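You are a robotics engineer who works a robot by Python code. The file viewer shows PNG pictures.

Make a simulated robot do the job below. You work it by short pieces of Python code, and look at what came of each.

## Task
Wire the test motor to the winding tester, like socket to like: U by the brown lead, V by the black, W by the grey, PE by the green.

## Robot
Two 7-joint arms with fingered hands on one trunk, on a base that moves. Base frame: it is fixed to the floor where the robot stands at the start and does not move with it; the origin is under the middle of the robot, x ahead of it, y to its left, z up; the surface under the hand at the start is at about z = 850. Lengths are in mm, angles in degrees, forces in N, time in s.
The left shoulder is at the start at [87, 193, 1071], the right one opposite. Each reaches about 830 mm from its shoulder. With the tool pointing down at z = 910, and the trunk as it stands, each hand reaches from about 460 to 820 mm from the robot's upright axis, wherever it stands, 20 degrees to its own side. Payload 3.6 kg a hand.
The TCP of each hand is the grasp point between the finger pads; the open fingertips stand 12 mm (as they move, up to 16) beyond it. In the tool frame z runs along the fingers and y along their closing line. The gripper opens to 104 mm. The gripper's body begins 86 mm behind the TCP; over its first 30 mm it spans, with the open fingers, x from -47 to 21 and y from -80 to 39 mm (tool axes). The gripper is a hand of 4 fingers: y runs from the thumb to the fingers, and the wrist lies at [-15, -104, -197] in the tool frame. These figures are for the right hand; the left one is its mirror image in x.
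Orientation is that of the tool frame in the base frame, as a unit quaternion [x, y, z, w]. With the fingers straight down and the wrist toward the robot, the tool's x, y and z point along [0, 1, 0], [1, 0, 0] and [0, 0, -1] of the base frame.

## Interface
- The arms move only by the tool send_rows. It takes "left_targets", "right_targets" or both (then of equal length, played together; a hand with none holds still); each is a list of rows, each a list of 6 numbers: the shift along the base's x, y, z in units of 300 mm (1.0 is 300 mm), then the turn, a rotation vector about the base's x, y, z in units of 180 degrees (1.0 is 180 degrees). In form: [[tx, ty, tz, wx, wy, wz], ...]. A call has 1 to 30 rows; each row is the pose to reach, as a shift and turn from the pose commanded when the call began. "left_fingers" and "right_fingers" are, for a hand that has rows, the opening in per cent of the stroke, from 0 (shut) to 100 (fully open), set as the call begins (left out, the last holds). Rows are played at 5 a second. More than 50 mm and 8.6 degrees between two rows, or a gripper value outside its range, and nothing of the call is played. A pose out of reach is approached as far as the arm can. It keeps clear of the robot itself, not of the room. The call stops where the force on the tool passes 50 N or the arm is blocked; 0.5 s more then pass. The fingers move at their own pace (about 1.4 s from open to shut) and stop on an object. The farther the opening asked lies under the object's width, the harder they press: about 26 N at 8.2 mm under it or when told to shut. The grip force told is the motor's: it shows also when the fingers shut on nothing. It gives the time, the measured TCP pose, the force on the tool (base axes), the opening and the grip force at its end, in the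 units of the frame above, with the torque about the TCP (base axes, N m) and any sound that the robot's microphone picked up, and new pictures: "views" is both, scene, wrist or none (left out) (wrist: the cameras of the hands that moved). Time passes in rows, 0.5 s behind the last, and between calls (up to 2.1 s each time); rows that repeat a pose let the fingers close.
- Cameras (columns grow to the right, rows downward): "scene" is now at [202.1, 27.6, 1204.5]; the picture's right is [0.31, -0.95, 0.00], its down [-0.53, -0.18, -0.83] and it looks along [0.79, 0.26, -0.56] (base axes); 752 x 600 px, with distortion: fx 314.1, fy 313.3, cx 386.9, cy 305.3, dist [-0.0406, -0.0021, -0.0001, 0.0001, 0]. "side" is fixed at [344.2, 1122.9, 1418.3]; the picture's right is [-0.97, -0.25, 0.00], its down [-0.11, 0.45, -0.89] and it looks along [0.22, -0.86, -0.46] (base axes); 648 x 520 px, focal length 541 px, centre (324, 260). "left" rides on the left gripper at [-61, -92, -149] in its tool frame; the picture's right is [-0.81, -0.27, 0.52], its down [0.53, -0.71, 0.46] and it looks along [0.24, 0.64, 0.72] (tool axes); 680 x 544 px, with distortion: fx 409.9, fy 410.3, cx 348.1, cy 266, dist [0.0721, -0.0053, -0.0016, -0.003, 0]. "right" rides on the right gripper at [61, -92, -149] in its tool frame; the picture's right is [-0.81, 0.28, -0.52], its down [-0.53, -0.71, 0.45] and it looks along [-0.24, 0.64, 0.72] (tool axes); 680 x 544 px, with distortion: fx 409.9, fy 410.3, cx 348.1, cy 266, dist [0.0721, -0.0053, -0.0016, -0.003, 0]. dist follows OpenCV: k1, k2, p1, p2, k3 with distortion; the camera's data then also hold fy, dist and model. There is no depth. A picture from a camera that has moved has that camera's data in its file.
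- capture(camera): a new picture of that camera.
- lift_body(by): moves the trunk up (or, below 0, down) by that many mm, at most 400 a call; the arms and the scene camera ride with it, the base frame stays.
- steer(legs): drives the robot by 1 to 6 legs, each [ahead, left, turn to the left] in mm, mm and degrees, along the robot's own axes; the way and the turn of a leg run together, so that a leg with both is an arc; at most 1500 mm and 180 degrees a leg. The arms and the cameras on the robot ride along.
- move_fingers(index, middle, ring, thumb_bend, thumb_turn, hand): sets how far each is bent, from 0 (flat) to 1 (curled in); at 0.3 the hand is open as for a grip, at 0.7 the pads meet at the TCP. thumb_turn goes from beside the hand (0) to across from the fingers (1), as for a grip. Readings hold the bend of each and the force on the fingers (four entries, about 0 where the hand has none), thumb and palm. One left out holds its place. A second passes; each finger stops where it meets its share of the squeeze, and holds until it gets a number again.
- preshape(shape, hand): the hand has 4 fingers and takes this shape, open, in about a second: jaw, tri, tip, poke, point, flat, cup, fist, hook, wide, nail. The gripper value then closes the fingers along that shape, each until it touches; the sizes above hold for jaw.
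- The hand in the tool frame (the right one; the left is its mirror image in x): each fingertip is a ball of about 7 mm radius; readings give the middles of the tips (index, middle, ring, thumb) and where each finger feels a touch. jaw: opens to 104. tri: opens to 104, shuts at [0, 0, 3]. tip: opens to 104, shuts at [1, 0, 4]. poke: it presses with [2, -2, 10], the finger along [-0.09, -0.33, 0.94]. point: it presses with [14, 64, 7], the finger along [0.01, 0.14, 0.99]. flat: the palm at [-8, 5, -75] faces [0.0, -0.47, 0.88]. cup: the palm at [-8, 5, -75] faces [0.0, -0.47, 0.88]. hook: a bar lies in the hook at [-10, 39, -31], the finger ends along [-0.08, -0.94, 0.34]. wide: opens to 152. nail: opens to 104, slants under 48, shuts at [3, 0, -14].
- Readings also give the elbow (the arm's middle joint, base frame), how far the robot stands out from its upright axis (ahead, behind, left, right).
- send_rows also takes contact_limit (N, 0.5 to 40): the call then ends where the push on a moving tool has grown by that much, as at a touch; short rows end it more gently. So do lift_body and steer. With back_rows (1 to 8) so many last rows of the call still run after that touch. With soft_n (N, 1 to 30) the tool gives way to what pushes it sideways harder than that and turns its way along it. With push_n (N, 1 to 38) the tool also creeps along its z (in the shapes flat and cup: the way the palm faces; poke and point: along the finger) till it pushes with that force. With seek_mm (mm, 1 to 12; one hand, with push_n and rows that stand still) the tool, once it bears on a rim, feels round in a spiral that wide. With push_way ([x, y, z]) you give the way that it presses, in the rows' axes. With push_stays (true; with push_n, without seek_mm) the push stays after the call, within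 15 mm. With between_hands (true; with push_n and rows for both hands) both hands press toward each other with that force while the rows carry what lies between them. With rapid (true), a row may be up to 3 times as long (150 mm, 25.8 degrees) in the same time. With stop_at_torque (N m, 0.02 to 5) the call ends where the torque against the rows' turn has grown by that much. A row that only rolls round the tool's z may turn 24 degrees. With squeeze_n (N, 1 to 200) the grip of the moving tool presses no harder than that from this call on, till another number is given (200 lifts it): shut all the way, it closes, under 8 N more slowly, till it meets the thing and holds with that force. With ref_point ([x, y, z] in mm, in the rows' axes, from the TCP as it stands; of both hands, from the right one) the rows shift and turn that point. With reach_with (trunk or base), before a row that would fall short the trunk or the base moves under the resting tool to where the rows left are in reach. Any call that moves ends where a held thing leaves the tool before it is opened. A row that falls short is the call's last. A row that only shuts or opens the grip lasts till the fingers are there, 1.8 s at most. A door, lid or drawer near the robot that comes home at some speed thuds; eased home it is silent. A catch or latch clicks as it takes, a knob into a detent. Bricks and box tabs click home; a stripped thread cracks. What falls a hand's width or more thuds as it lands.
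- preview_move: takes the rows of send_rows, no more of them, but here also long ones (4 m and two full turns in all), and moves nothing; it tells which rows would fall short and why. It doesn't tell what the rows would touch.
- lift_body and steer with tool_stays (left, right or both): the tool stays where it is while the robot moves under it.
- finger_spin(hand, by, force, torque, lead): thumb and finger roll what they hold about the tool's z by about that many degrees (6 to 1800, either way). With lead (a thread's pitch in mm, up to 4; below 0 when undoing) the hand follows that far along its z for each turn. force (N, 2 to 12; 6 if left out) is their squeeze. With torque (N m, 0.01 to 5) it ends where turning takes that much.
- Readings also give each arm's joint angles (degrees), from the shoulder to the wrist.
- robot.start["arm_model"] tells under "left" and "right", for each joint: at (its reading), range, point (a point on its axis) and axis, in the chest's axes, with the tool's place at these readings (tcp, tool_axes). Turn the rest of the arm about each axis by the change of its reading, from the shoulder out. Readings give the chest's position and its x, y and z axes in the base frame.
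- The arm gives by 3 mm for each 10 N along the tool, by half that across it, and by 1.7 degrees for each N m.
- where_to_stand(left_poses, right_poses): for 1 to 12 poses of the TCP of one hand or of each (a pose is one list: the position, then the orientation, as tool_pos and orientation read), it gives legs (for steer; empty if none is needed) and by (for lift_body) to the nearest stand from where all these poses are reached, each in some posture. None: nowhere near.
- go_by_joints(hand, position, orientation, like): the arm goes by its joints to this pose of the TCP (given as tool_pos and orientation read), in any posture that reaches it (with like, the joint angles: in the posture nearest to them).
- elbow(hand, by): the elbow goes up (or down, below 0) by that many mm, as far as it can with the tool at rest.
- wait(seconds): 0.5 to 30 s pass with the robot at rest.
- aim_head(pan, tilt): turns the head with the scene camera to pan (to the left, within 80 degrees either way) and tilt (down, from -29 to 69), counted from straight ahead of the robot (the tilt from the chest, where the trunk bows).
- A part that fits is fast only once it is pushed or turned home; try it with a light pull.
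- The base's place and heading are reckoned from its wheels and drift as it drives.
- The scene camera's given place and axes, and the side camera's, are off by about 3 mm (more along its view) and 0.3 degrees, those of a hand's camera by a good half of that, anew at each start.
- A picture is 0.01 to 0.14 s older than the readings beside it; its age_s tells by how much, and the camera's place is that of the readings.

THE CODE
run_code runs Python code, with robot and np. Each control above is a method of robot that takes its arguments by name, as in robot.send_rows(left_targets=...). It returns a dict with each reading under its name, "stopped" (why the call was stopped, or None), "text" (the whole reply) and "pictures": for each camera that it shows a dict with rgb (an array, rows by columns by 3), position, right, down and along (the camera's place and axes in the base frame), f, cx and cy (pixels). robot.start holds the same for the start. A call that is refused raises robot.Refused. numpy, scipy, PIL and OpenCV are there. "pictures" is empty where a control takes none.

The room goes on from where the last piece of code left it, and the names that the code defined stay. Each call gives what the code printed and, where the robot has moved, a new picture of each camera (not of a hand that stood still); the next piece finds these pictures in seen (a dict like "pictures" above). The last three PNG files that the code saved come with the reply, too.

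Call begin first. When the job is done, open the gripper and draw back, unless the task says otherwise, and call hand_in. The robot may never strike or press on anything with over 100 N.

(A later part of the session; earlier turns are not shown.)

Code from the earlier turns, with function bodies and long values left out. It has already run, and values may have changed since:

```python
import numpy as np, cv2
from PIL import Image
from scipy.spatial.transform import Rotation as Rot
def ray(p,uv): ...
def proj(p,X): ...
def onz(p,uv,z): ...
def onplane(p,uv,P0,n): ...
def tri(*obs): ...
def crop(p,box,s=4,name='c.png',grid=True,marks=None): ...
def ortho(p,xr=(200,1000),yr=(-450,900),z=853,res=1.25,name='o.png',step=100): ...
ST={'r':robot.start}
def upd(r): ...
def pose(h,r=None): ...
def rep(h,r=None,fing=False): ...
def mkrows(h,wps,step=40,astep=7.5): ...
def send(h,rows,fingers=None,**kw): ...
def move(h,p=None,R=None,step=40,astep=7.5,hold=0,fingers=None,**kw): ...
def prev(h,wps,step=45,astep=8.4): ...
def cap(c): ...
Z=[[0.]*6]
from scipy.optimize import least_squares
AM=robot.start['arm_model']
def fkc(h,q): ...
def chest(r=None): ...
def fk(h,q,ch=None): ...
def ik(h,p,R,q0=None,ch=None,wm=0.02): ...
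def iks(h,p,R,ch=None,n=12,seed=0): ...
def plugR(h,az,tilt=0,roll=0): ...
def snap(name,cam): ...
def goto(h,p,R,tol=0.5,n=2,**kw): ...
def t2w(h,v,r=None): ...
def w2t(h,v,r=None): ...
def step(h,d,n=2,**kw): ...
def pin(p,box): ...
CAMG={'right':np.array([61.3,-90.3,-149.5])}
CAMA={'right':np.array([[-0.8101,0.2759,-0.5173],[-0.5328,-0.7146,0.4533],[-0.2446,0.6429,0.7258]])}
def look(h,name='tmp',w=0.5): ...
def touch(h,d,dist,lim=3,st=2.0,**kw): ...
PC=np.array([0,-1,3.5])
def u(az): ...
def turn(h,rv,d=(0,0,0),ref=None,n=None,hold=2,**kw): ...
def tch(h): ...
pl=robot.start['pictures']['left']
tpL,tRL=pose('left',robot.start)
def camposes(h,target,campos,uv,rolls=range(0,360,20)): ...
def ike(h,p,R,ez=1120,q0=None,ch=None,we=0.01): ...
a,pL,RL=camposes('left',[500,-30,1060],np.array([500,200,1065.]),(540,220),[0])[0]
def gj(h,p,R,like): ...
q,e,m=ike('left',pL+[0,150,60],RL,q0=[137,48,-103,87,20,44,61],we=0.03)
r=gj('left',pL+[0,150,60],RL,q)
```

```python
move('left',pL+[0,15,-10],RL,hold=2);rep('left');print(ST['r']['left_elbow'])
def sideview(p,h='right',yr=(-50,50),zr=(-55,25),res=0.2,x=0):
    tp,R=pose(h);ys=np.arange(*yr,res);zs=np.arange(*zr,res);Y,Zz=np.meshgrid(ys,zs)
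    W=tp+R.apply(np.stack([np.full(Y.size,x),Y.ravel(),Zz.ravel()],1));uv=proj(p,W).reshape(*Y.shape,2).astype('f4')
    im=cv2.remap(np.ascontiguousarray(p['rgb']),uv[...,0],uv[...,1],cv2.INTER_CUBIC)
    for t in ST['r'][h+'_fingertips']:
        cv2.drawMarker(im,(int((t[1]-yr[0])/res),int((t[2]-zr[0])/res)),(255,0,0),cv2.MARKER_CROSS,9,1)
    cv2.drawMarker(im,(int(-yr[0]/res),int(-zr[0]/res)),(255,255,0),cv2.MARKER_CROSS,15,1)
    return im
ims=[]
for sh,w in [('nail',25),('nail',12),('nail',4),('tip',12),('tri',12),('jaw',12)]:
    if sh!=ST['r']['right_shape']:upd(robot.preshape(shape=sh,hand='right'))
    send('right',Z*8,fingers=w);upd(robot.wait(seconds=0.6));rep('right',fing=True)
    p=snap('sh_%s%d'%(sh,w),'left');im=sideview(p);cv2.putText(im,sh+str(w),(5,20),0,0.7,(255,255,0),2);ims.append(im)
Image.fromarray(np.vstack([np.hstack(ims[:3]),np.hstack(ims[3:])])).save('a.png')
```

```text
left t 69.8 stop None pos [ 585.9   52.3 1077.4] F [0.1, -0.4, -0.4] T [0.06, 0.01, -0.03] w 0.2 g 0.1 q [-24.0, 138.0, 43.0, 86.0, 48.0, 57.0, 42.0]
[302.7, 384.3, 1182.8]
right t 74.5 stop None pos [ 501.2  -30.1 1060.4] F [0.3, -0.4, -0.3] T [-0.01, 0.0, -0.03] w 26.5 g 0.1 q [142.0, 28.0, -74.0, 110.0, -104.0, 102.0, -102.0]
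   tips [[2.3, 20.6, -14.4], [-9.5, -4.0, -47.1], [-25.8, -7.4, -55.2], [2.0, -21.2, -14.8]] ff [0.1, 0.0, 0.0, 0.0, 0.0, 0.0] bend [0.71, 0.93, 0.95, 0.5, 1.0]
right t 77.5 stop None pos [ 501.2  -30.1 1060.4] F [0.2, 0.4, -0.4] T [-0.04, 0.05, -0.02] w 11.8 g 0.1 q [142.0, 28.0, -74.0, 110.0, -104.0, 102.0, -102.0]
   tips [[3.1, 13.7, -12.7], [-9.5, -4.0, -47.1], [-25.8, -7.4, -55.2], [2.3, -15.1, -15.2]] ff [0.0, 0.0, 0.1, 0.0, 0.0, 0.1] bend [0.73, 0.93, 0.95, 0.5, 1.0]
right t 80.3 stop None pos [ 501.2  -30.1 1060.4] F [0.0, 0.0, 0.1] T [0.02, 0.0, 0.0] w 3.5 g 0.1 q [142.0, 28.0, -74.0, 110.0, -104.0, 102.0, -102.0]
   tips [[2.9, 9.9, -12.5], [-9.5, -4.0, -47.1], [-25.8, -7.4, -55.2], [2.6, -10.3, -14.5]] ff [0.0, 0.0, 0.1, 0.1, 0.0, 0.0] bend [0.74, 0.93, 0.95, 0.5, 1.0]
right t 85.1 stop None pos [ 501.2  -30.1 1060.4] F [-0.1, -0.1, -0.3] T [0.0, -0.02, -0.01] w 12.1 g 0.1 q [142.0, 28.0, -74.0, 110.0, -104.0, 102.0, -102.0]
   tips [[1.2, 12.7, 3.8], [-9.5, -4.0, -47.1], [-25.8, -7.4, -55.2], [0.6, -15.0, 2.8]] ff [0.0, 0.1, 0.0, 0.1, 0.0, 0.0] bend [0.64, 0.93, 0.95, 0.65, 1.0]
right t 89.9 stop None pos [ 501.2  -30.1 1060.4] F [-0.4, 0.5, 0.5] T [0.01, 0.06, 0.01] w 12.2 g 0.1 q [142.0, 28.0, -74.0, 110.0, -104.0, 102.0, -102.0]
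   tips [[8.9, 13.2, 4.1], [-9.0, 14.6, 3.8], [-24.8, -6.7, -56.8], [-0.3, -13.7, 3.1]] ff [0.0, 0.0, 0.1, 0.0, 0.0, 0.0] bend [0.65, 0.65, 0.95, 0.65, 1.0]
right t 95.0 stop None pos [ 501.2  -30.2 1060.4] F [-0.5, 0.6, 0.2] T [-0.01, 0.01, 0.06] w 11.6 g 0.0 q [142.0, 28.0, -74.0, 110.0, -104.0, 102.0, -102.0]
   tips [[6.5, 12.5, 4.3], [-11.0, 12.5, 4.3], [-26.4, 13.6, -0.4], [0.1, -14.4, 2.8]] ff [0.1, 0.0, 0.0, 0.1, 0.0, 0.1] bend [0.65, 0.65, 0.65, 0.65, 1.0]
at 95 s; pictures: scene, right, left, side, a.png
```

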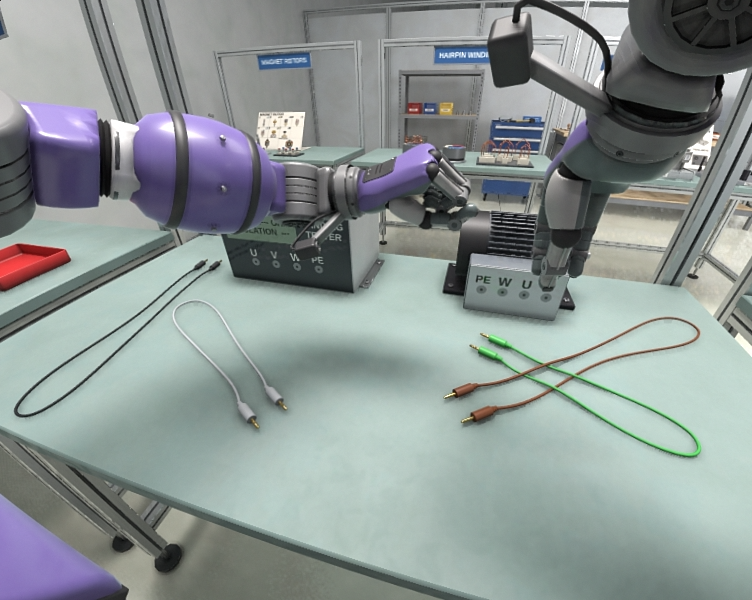

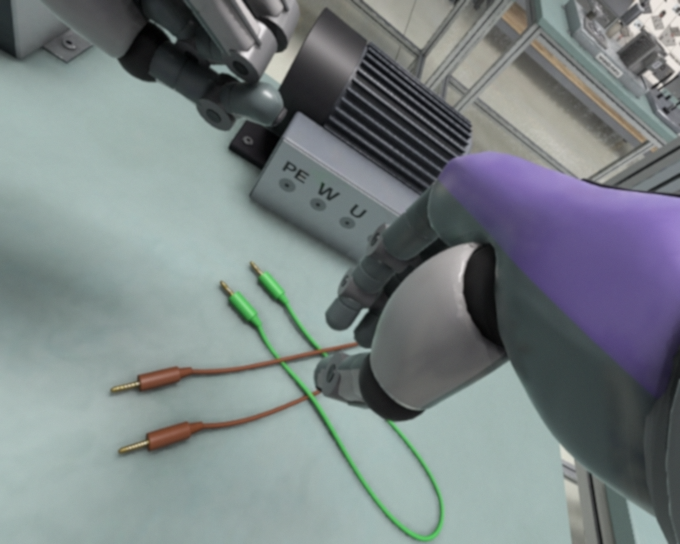

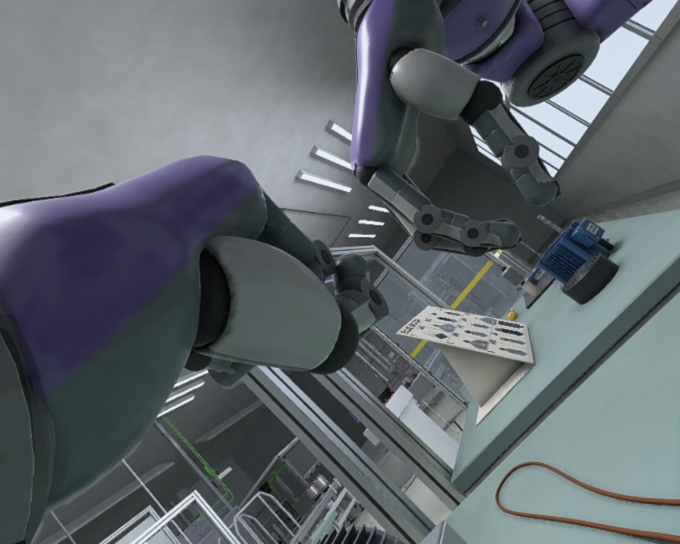

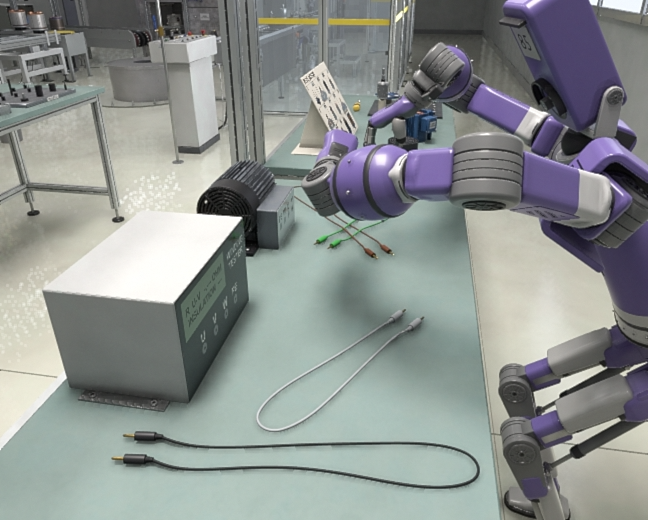

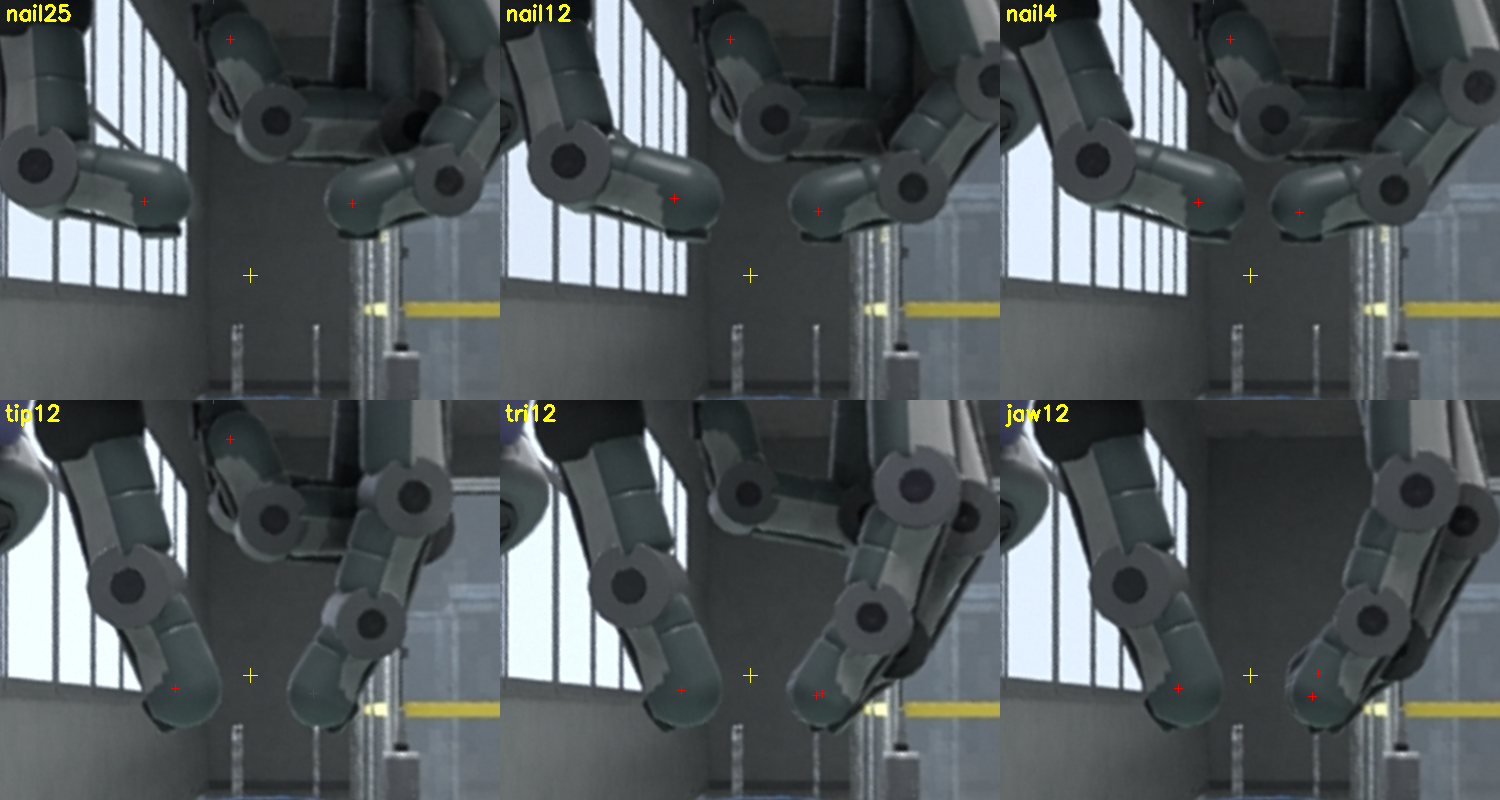

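```python
move('left',pL+[0,170,80],RL);rep('left')
upd(robot.preshape(shape='tip',hand='right'))
Rg=plugR('right',131,10,2)
move('right',[516,24,960],Rg,fingers=24)
move('right',[516,24,885],Rg,hold=2);rep('right',fing=True)
p=look('right','r9');print(p['tp'])
crop(p,(230,280,410,460),5,'a.png');
```

```text
left t 96.5 stop None pos [ 588.9  205.3 1167.8] F [0.0, 0.6, 0.2] T [-0.03, -0.01, 0.03] w 0.2 g 0.0 q [-15.0, 132.0, 36.0, 64.0, 39.0, 80.0, 64.0]
right t 100.1 stop None pos [516.5  24.2 884.7] F [0.1, 0.0, 0.5] T [0.02, 0.0, 0.0] w 26.0 g 0.1 q [114.0, 33.0, -76.0, 107.0, -106.0, 66.0, -144.0]
   tips [[0.7, 20.1, 4.1], [-9.2, -3.9, -46.5], [-25.1, -6.6, -54.6], [-0.3, -21.0, 3.0]] ff [0.0, 0.0, 0.0, 0.1, 0.0, 0.1] bend [0.6, 0.93, 0.95, 0.6, 1.0]
[516.51  23.68 884.97]
at 101 s; pictures: scene, right, left, side, a.png
```

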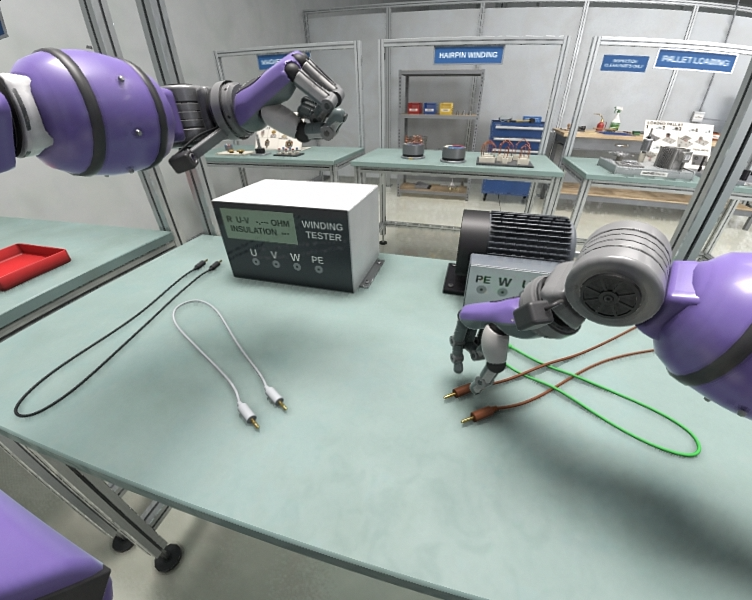

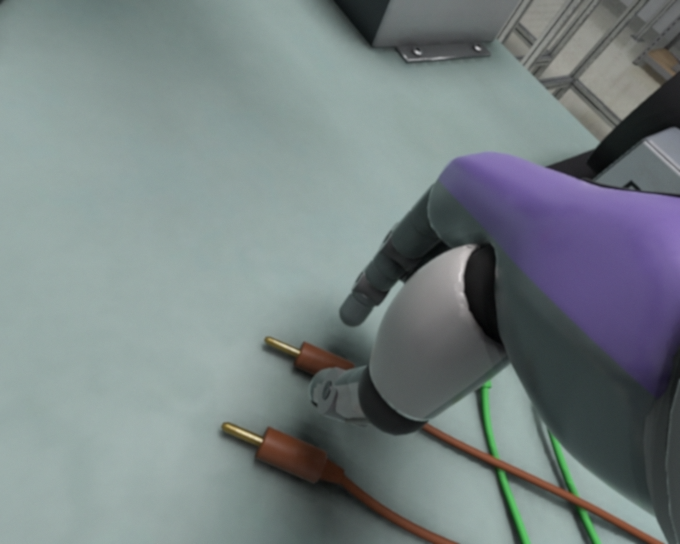

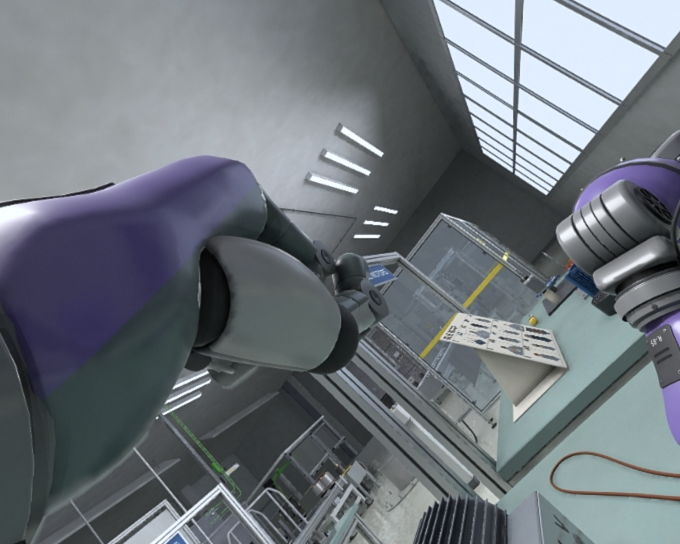

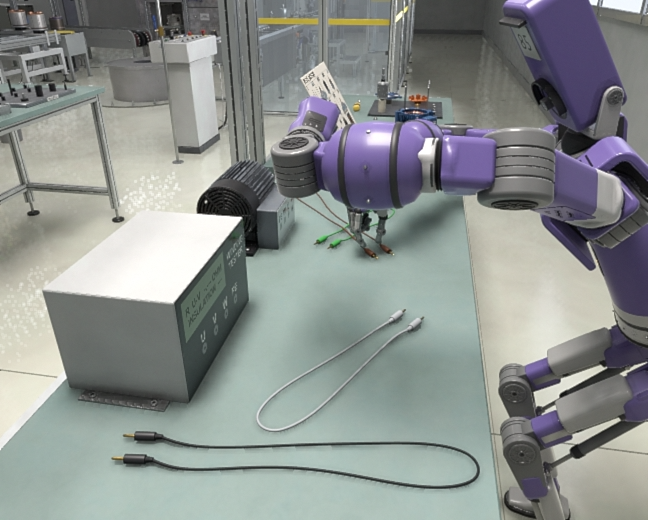

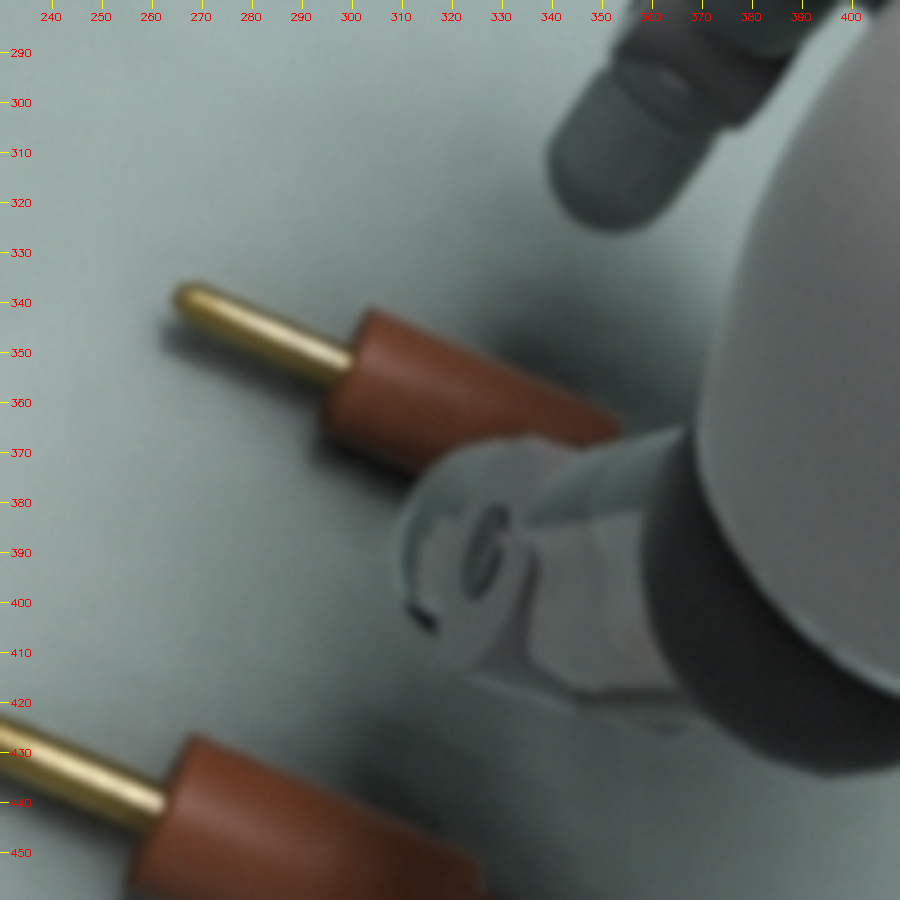

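```python
ZT=850.5;ZA=ZT+6.25
def azof(d):return np.degrees(np.arctan2(d[1],d[0]))
t=onz(p,(264,338),ZA);f=onz(p,(299.5,353),ZA);az=azof(t-f);print(t,f,az,np.linalg.norm(t-f),azof(onz(p,(304,341),ZA)-onz(p,(354,364),ZA)))
g=f-14*u(az)-Rg.apply(PC)
turn('right',[0,0,az-131],[g[0]-p['tp'][0],g[1]-p['tp'][1],-15],n=3)
r=touch('right',[0,0,-1],16,lim=3,st=1.5);rep('right',fing=True);print(tch('right'))
p=look('right','r10');print(p['tp']+p['tR'].apply(p['tips'][[0,3]]))
r=send('right',Z*12,fingers=0,squeeze_n=5,push_n=3,push_way=[0,0,-1]);rep('right',fing=True);print(tch('right'))
p2=look('right','r11');print(p2['tp']+p2['tR'].apply(p2['tips'][[0,3]]));rep('right',fing=True);print(tch('right'))
Image.fromarray(np.hstack([crop(x,(260,280,400,420),5,None) for x in(p,p2)])).save('a.png')
```

```text
[493.25  48.03 856.75] [505.98  34.35 856.75] 132.93483795431536 18.68761610625781 131.48127435820746
right t 104.0 stop stopped in row 9 (right hand): the force on the tool changed by as much as was asked; the commanded pose now lies on the row's line, as far along as the tool got pos [516.   24.8 862.9] F [-0.5, -0.5, 1.7] T [-0.02, -0.04, 0.01] w 23.8 g 0.1 q [112.0, 33.0, -77.0, 106.0, -107.0, 64.0, -147.0]
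   tips [[0.7, 20.1, 4.1], [-9.2, -3.9, -46.5], [-25.1, -6.6, -54.6], [-0.3, -21.0, 3.0]] ff [1.8, 0.1, 0.0, 0.0, 0.1, 0.0] bend [0.6, 0.93, 0.95, 0.6, 1.0]
[[-5.3, 19.9, 10.8], None, None, None]
[[529.68  39.7  857.24]
 [500.43  10.89 859.59]]
right t 108.0 stop None pos [517.2  25.1 861.5] F [-0.4, 0.1, 4.4] T [0.02, -0.02, 0.01] w 10.1 g 5.0 q [112.0, 33.0, -77.0, 106.0, -108.0, 64.0, -147.0]
   tips [[0.7, 9.9, 4.1], [-7.6, -2.5, -56.9], [-25.0, -5.2, -64.0], [-1.2, -12.5, 2.4]] ff [5.7, 0.0, 0.0, 0.0, 5.7, 0.0] bend [0.68, 0.99, 1.0, 0.66, 1.0]
[[-0.1, 6.4, 4.5], None, None, [0.2, -8.0, 4.6]]
[[523.79  32.76 857.38]
 [508.91  15.95 859.46]]
right t 108.6 stop None pos [517.2  25.1 861.6] F [0.6, -0.6, 3.7] T [0.0, 0.02, -0.01] w 10.1 g 5.0 q [112.0, 33.0, -77.0, 106.0, -108.0, 64.0, -147.0]
   tips [[0.7, 9.9, 4.1], [-7.6, -2.5, -56.9], [-25.0, -5.2, -64.0], [-1.2, -12.5, 2.4]] ff [5.6, 0.1, 0.0, 0.0, 5.6, 0.1] bend [0.68, 0.99, 1.0, 0.66, 1.0]
[[-0.1, 5.5, 5.3], None, None, [-0.3, -8.4, 4.2]]
at 109 s; pictures: scene, right, side, a.png
```

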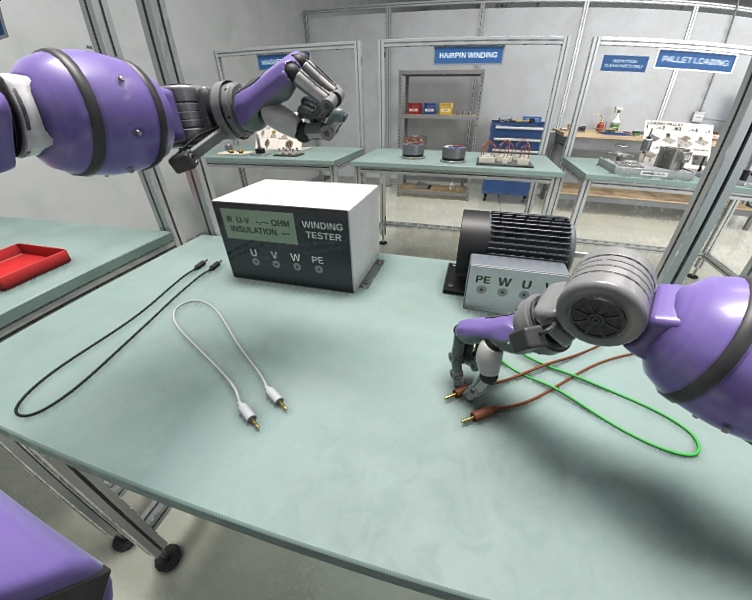

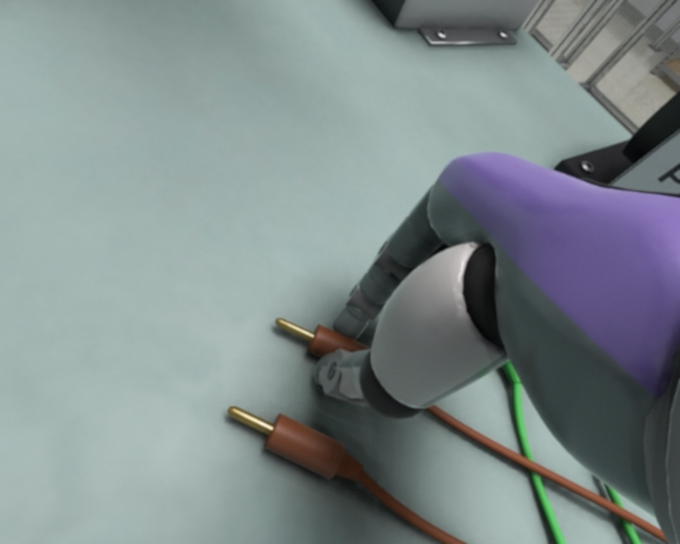

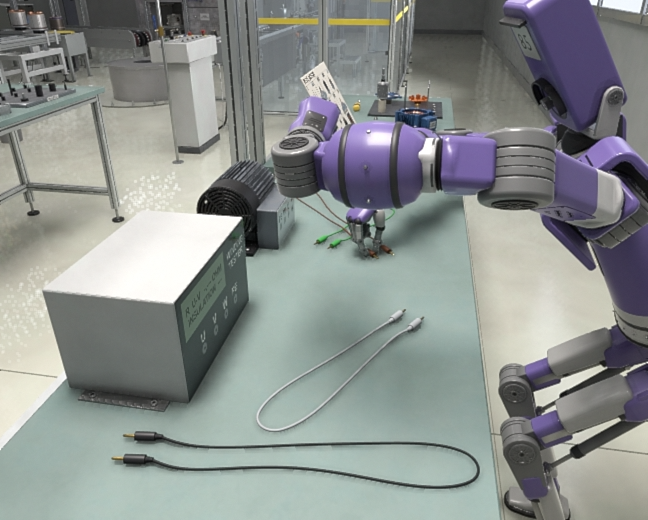

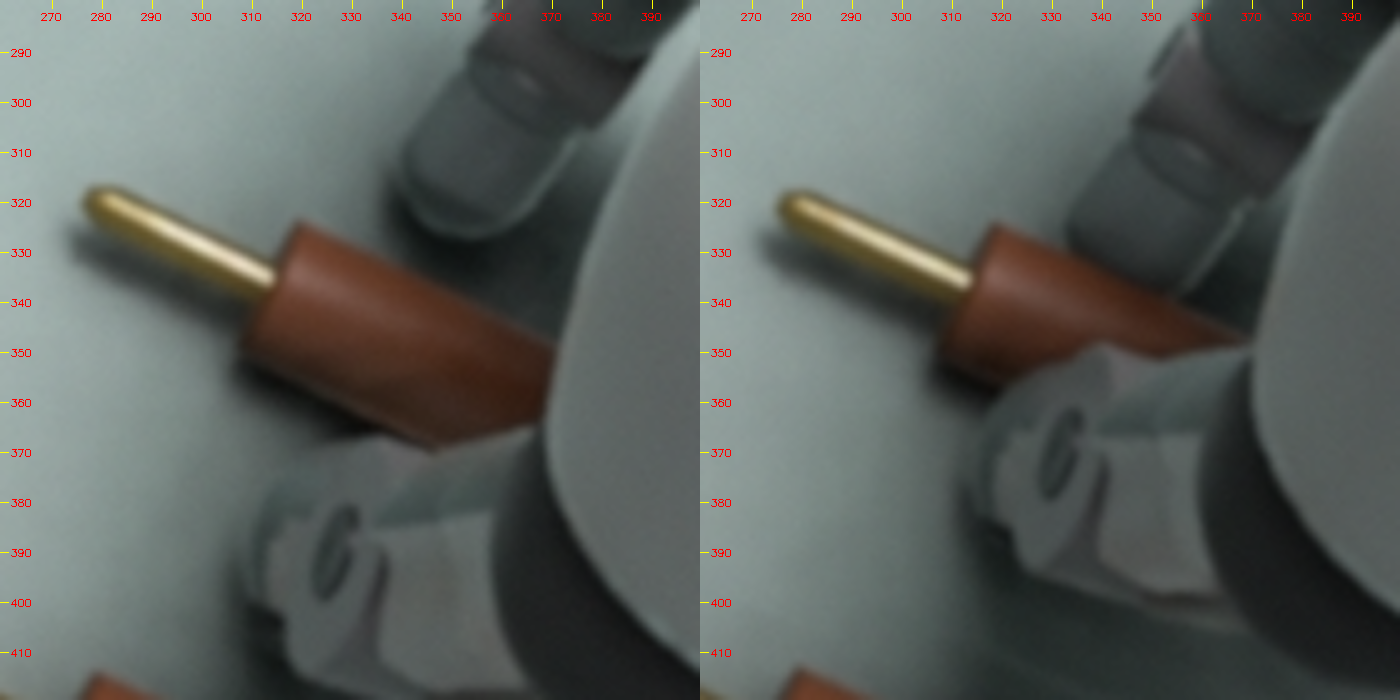

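```python
r=send('right',Z*5,fingers=0,squeeze_n=12,push_n=3,push_way=[0,0,-1]);rep('right',fing=True);print(tch('right'))
p=look('right','r12')
r=turn('right',[0,0,0],[0,0,16],n=4);rep('right',fing=True);print(tch('right'))
p2=look('right','r13',w=1.5);rep('right',fing=True);print(tch('right'))
Image.fromarray(np.hstack([crop(x,(260,280,400,420),5,None) for x in(p,p2)])).save('a.png')
```

```text
right t 109.7 stop None pos [517.2  24.8 861.8] F [-0.7, -0.6, 2.2] T [-0.03, 0.04, -0.01] w 8.9 g 12.2 q [112.0, 33.0, -77.0, 106.0, -108.0, 64.0, -147.0]
   tips [[1.9, 9.0, 3.8], [-7.9, -1.4, -58.0], [-24.9, -3.7, -65.4], [-0.3, -11.6, 2.6]] ff [10.4, 0.0, 0.0, 0.0, 11.4, 0.0] bend [0.68, 1.0, 1.0, 0.67, 1.0]
[[2.3, 5.9, 4.8], None, None, [0.6, -7.2, 4.0]]
right t 111.6 stop None pos [515.5  23.2 876.8] F [0.6, -0.5, -0.9] T [-0.01, -0.03, 0.01] w 8.9 g 12.3 q [113.0, 33.0, -76.0, 106.0, -106.0, 65.0, -147.0]
   tips [[1.9, 9.0, 3.8], [-7.9, -1.4, -58.0], [-24.8, -4.4, -66.6], [-0.1, -11.3, 1.6]] ff [10.2, 0.0, 0.2, 0.1, 10.5, 0.0] bend [0.68, 1.0, 1.0, 0.67, 1.0]
[[0.6, 6.2, 5.3], None, None, [0.2, -5.6, 3.9]]
right t 113.2 stop None pos [515.5  23.2 876.7] F [-0.2, -0.5, -0.4] T [-0.01, 0.01, -0.01] w 9.0 g 12.4 q [113.0, 33.0, -76.0, 106.0, -106.0, 65.0, -147.0]
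   tips [[1.9, 9.0, 3.8], [-7.9, -1.4, -58.0], [-24.8, -4.4, -66.6], [1.5, -11.5, 2.5]] ff [10.3, 0.1, 0.0, 0.0, 10.7, 0.0] bend [0.68, 1.0, 1.0, 0.67, 1.0]
[[1.7, 6.4, 5.1], None, None, [1.3, -5.6, 4.3]]
at 113 s; pictures: scene, right, side, a.png
```

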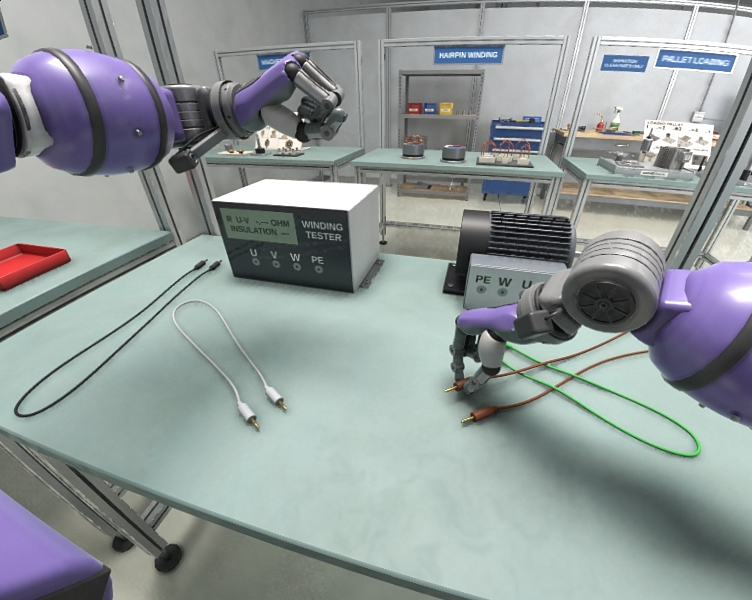

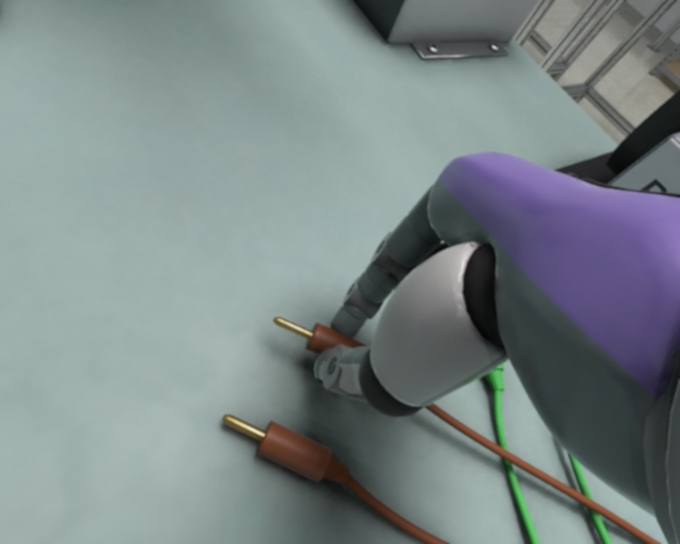

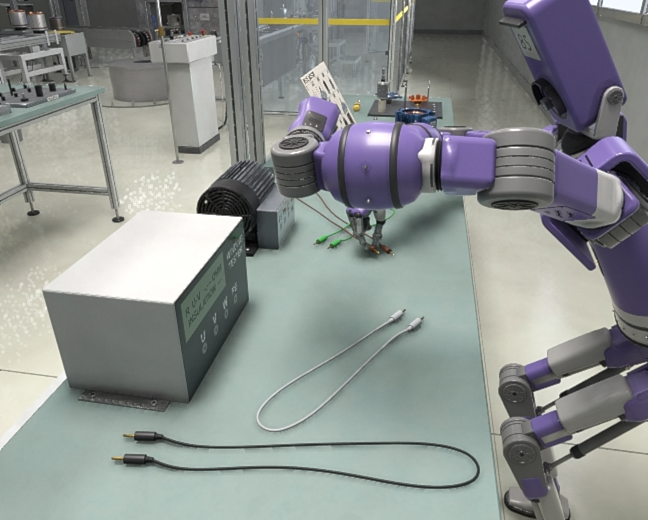

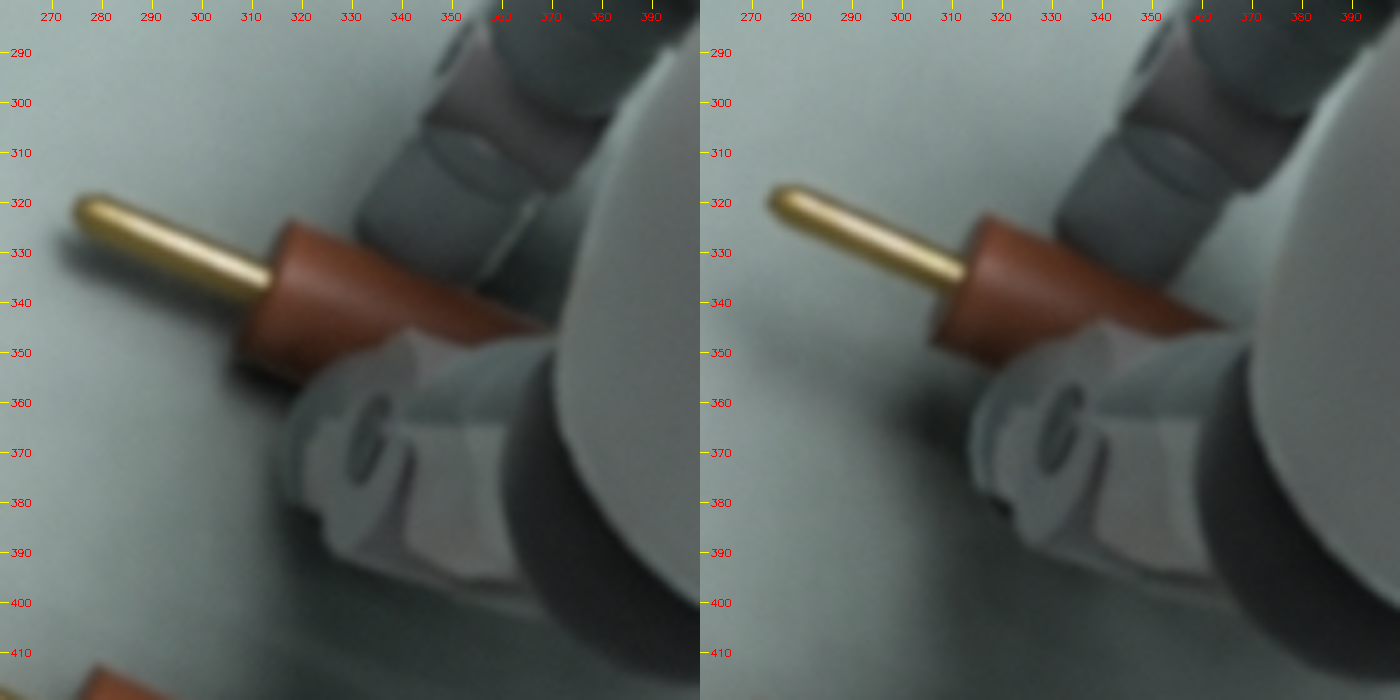

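```python
def pinfit(p,box=(255,295,325,360),thr=18):
    x0,y0,x1,y1=[int(v) for v in box];im=cv2.resize(np.ascontiguousarray(p['rgb'][y0:y1,x0:x1]),None,fx=4,fy=4,interpolation=cv2.INTER_CUBIC).astype(float)
    R_,G,B=im[...,0],im[...,1],im[...,2]
    m=((R_+G)/2-B>thr)&(G>0.80*R_)&(G<1.04*R_)
    m=cv2.morphologyEx(m.astype('u1'),cv2.MORPH_CLOSE,np.ones((7,7),'u1'))
    n,lab,stt,_=cv2.connectedComponentsWithStats(m)
    if n<2:return None
    k=1+np.argmax(stt[1:,4]);yy,xx=np.nonzero(lab==k);P=np.stack([(xx+.5)/4-.5+x0,(yy+.5)/4-.5+y0],1)
    c=P.mean(0);w,v=np.linalg.eigh(np.cov((P-c).T));d=v[:,1]*np.sign(v[0,1]);s=(P-c)@d
    return c+d*np.percentile(s,0.3),c+d*np.percentile(s,99),azof(d)
print(pinfit(p2))
turn('right',[0,0,0],[0,0,-10],n=3)
for sq in (12,12,17,17):
    send('right',Z*4,fingers=0,squeeze_n=sq);p=look('right',w=4);print(sq,pinfit(p),ST['r']['right_width'],ST['r']['right_finger forces'],tch('right'))
crop(p,(260,280,400,420),5);
```

```text
(array([274.15, 318.96]), array([311.27, 335.12]), np.float64(23.524795381114295))
12 (array([274.08, 318.99]), array([311.15, 335.1 ]), np.float64(23.48611187938647)) 9.0 [10.3, 0.0, 0.1, 0.0, 10.6, 0.1] [[1.7, 6.1, 5.1], None, None, [1.1, -5.4, 3.6]]
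12 (array([276.83, 314.21]), array([312.3 , 332.39]), np.float64(27.144165848457593)) 8.0 [9.1, 0.0, 0.0, 0.0, 9.4, 0.0] [[1.5, 7.2, 5.2], None, None, [0.5, -4.3, 4.4]]
17 (array([270.84, 315.46]), array([307.23, 333.3 ]), np.float64(26.11357764852351)) 7.0 [12.1, 0.0, 0.0, 0.1, 12.4, 0.1] [[4.1, 6.1, 4.7], None, None, [3.0, -5.7, 3.4]]
17 (array([270.74, 315.38]), array([307.3 , 333.31]), np.float64(26.120980576808005)) 7.0 [12.0, 0.0, 0.0, 0.1, 12.4, 0.0] [[3.6, 6.6, 5.1], None, None, [2.8, -5.2, 3.5]]
at 134 s; pictures: scene, right, side, c.png
```

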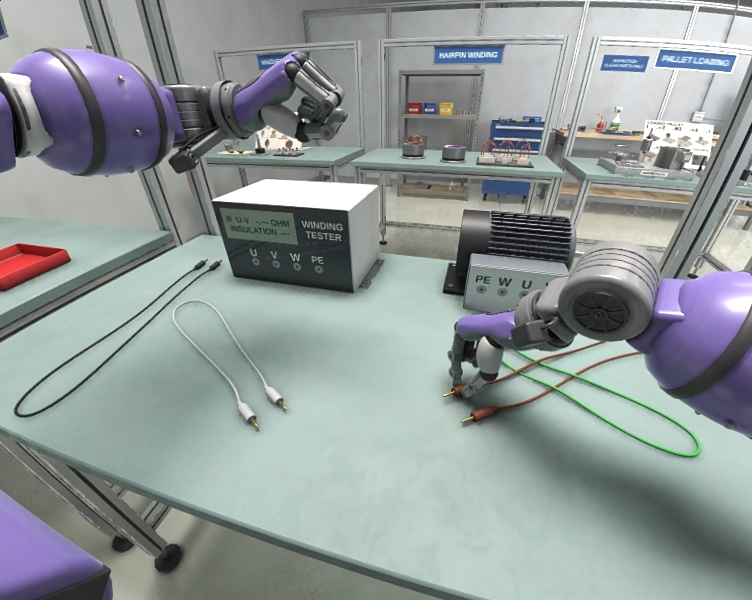

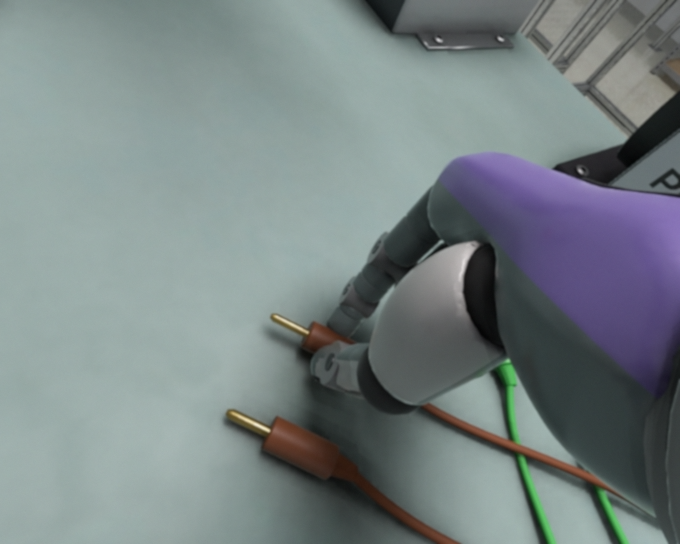

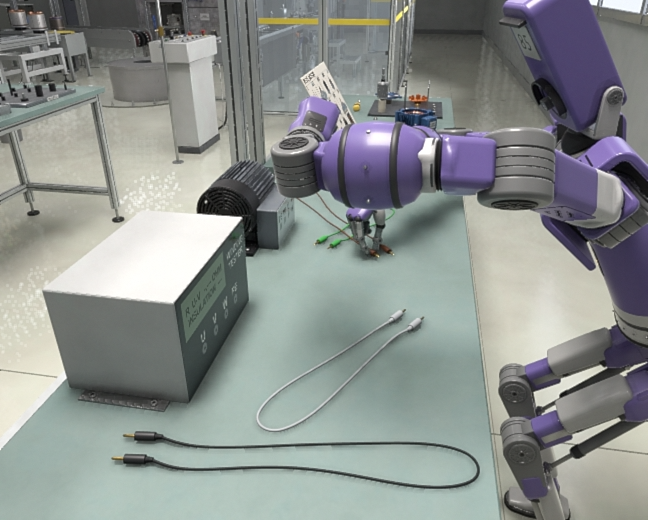

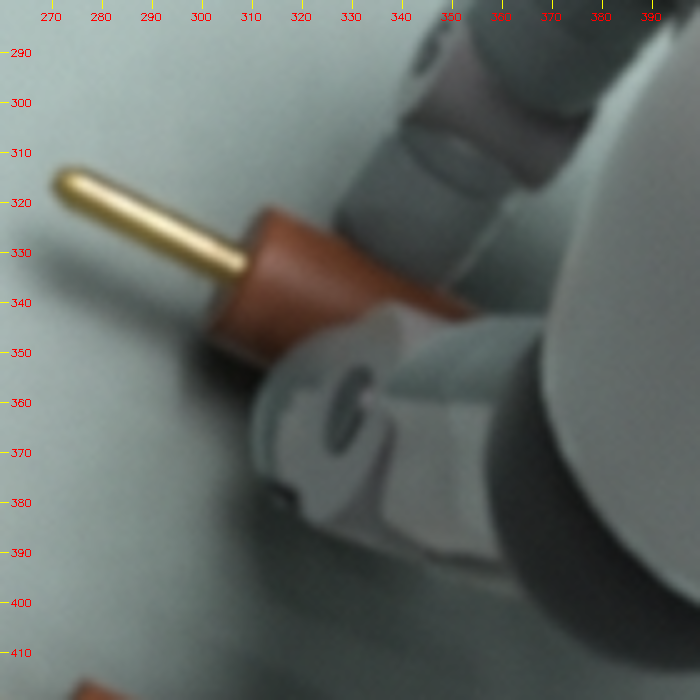

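```python
move('right',[530,20,900],plugR('right',90,10,2),step=15,astep=5,hold=2);rep('right',fing=True)
p=look('right');print(pinfit(p))
a,pL,RL=camposes('left',[530,20,897],np.array([530,240,940.]),(540,220),[10])[0]
print(pL);q,e,m=ike('left',pL,RL,we=0.03);print(q,e,m,fk('left',q)[2][[3,5]])
print(prev('left',[(pL,RL)])['text'])
```

```text
right t 136.2 stop None pos [529.6  20.  900.2] F [-0.3, 0.3, 0.8] T [0.0, -0.01, 0.01] w 7.0 g 14.5 q [117.0, 26.0, -77.0, 112.0, -126.0, 89.0, -95.0]
   tips [[4.2, 10.1, 4.3], [-7.9, -1.4, -58.0], [-24.8, -4.4, -66.6], [2.7, -10.7, 3.1]] ff [12.0, 0.0, 0.1, 0.1, 12.1, 0.0] bend [0.68, 1.0, 1.0, 0.67, 1.0]
(array([270.88, 314.76]), array([307.17, 332.61]), np.float64(26.19319874656383))
[608.82  72.75 955.59]
[-41.41 137.51  52.02  77.33  31.1   58.68  27.58] 0.023560638366810927 9.48818631678077 [[ 328.11  387.01 1112.46]
 [ 576.98  289.33 1001.29]]
every row is in reach
left fingertips at the last pose, as now bent (base frame): [[583.0, 120.0, 979.0], [595.0, 122.0, 987.0], [607.0, 128.0, 995.0], [578.0, 74.0, 965.0]]
at 137 s; pictures: scene, right, side
```

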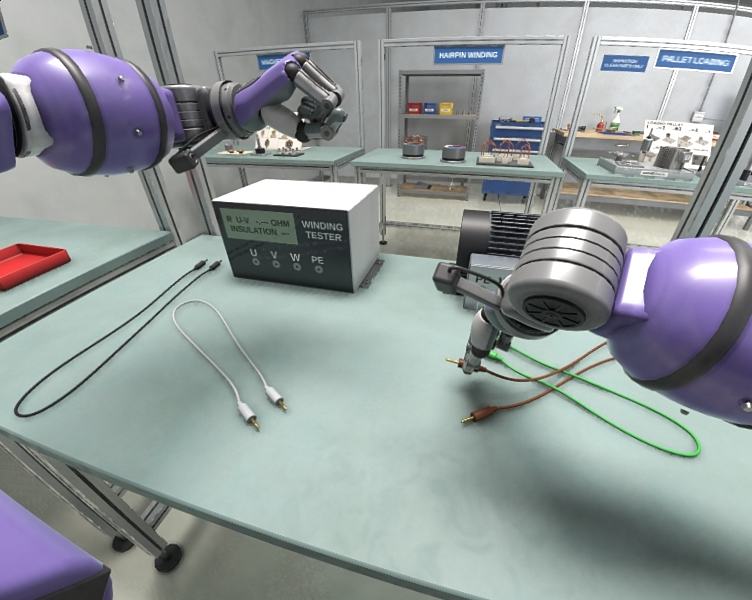

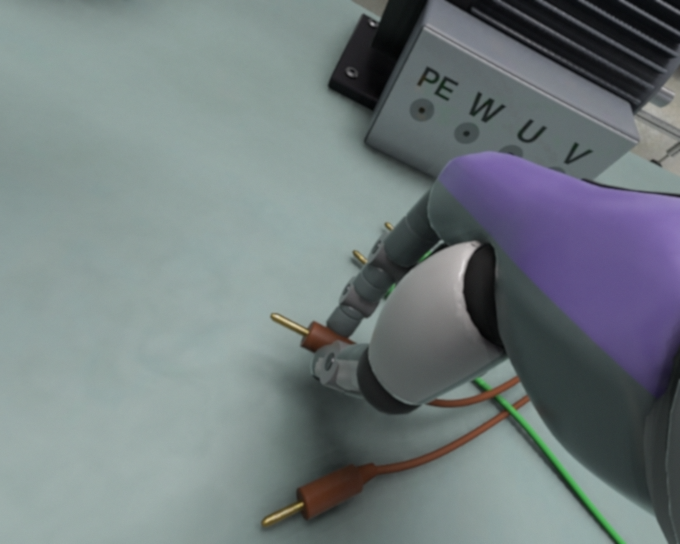

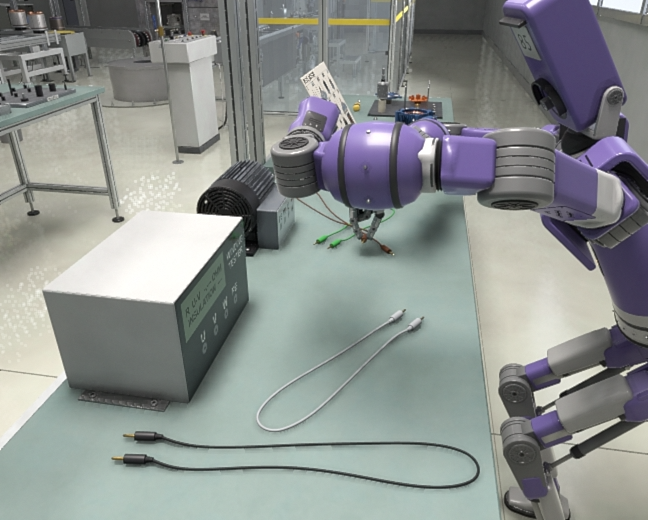

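```python
move('left',pL+[0,60,30],RL,step=30,astep=6);move('left',pL+[0,15,0],RL,step=15,hold=2);rep('left');print(ST['r']['left_elbow'])
pl=look('left','l1');pr=look('right','r14',w=0)
Image.fromarray(sideview(pl,yr=(-40,40),zr=(-35,35),res=0.1,x=10)).save('a.png')
c=proj(pl,pose('right')[0]);crop(pl,(c[0]-60,c[1]-60,c[0]+60,c[1]+60),7,'b.png');
```

```text
left t 140.0 stop None pos [608.5  85.7 956.1] F [0.1, -0.2, -1.1] T [0.01, -0.01, 0.03] w 0.2 g 0.1 q [-36.0, 139.0, 42.0, 77.0, 38.0, 63.0, 23.0]
[328.4, 381.1, 1133.4]
at 141 s; pictures: scene, left, side, a.png, b.png
```

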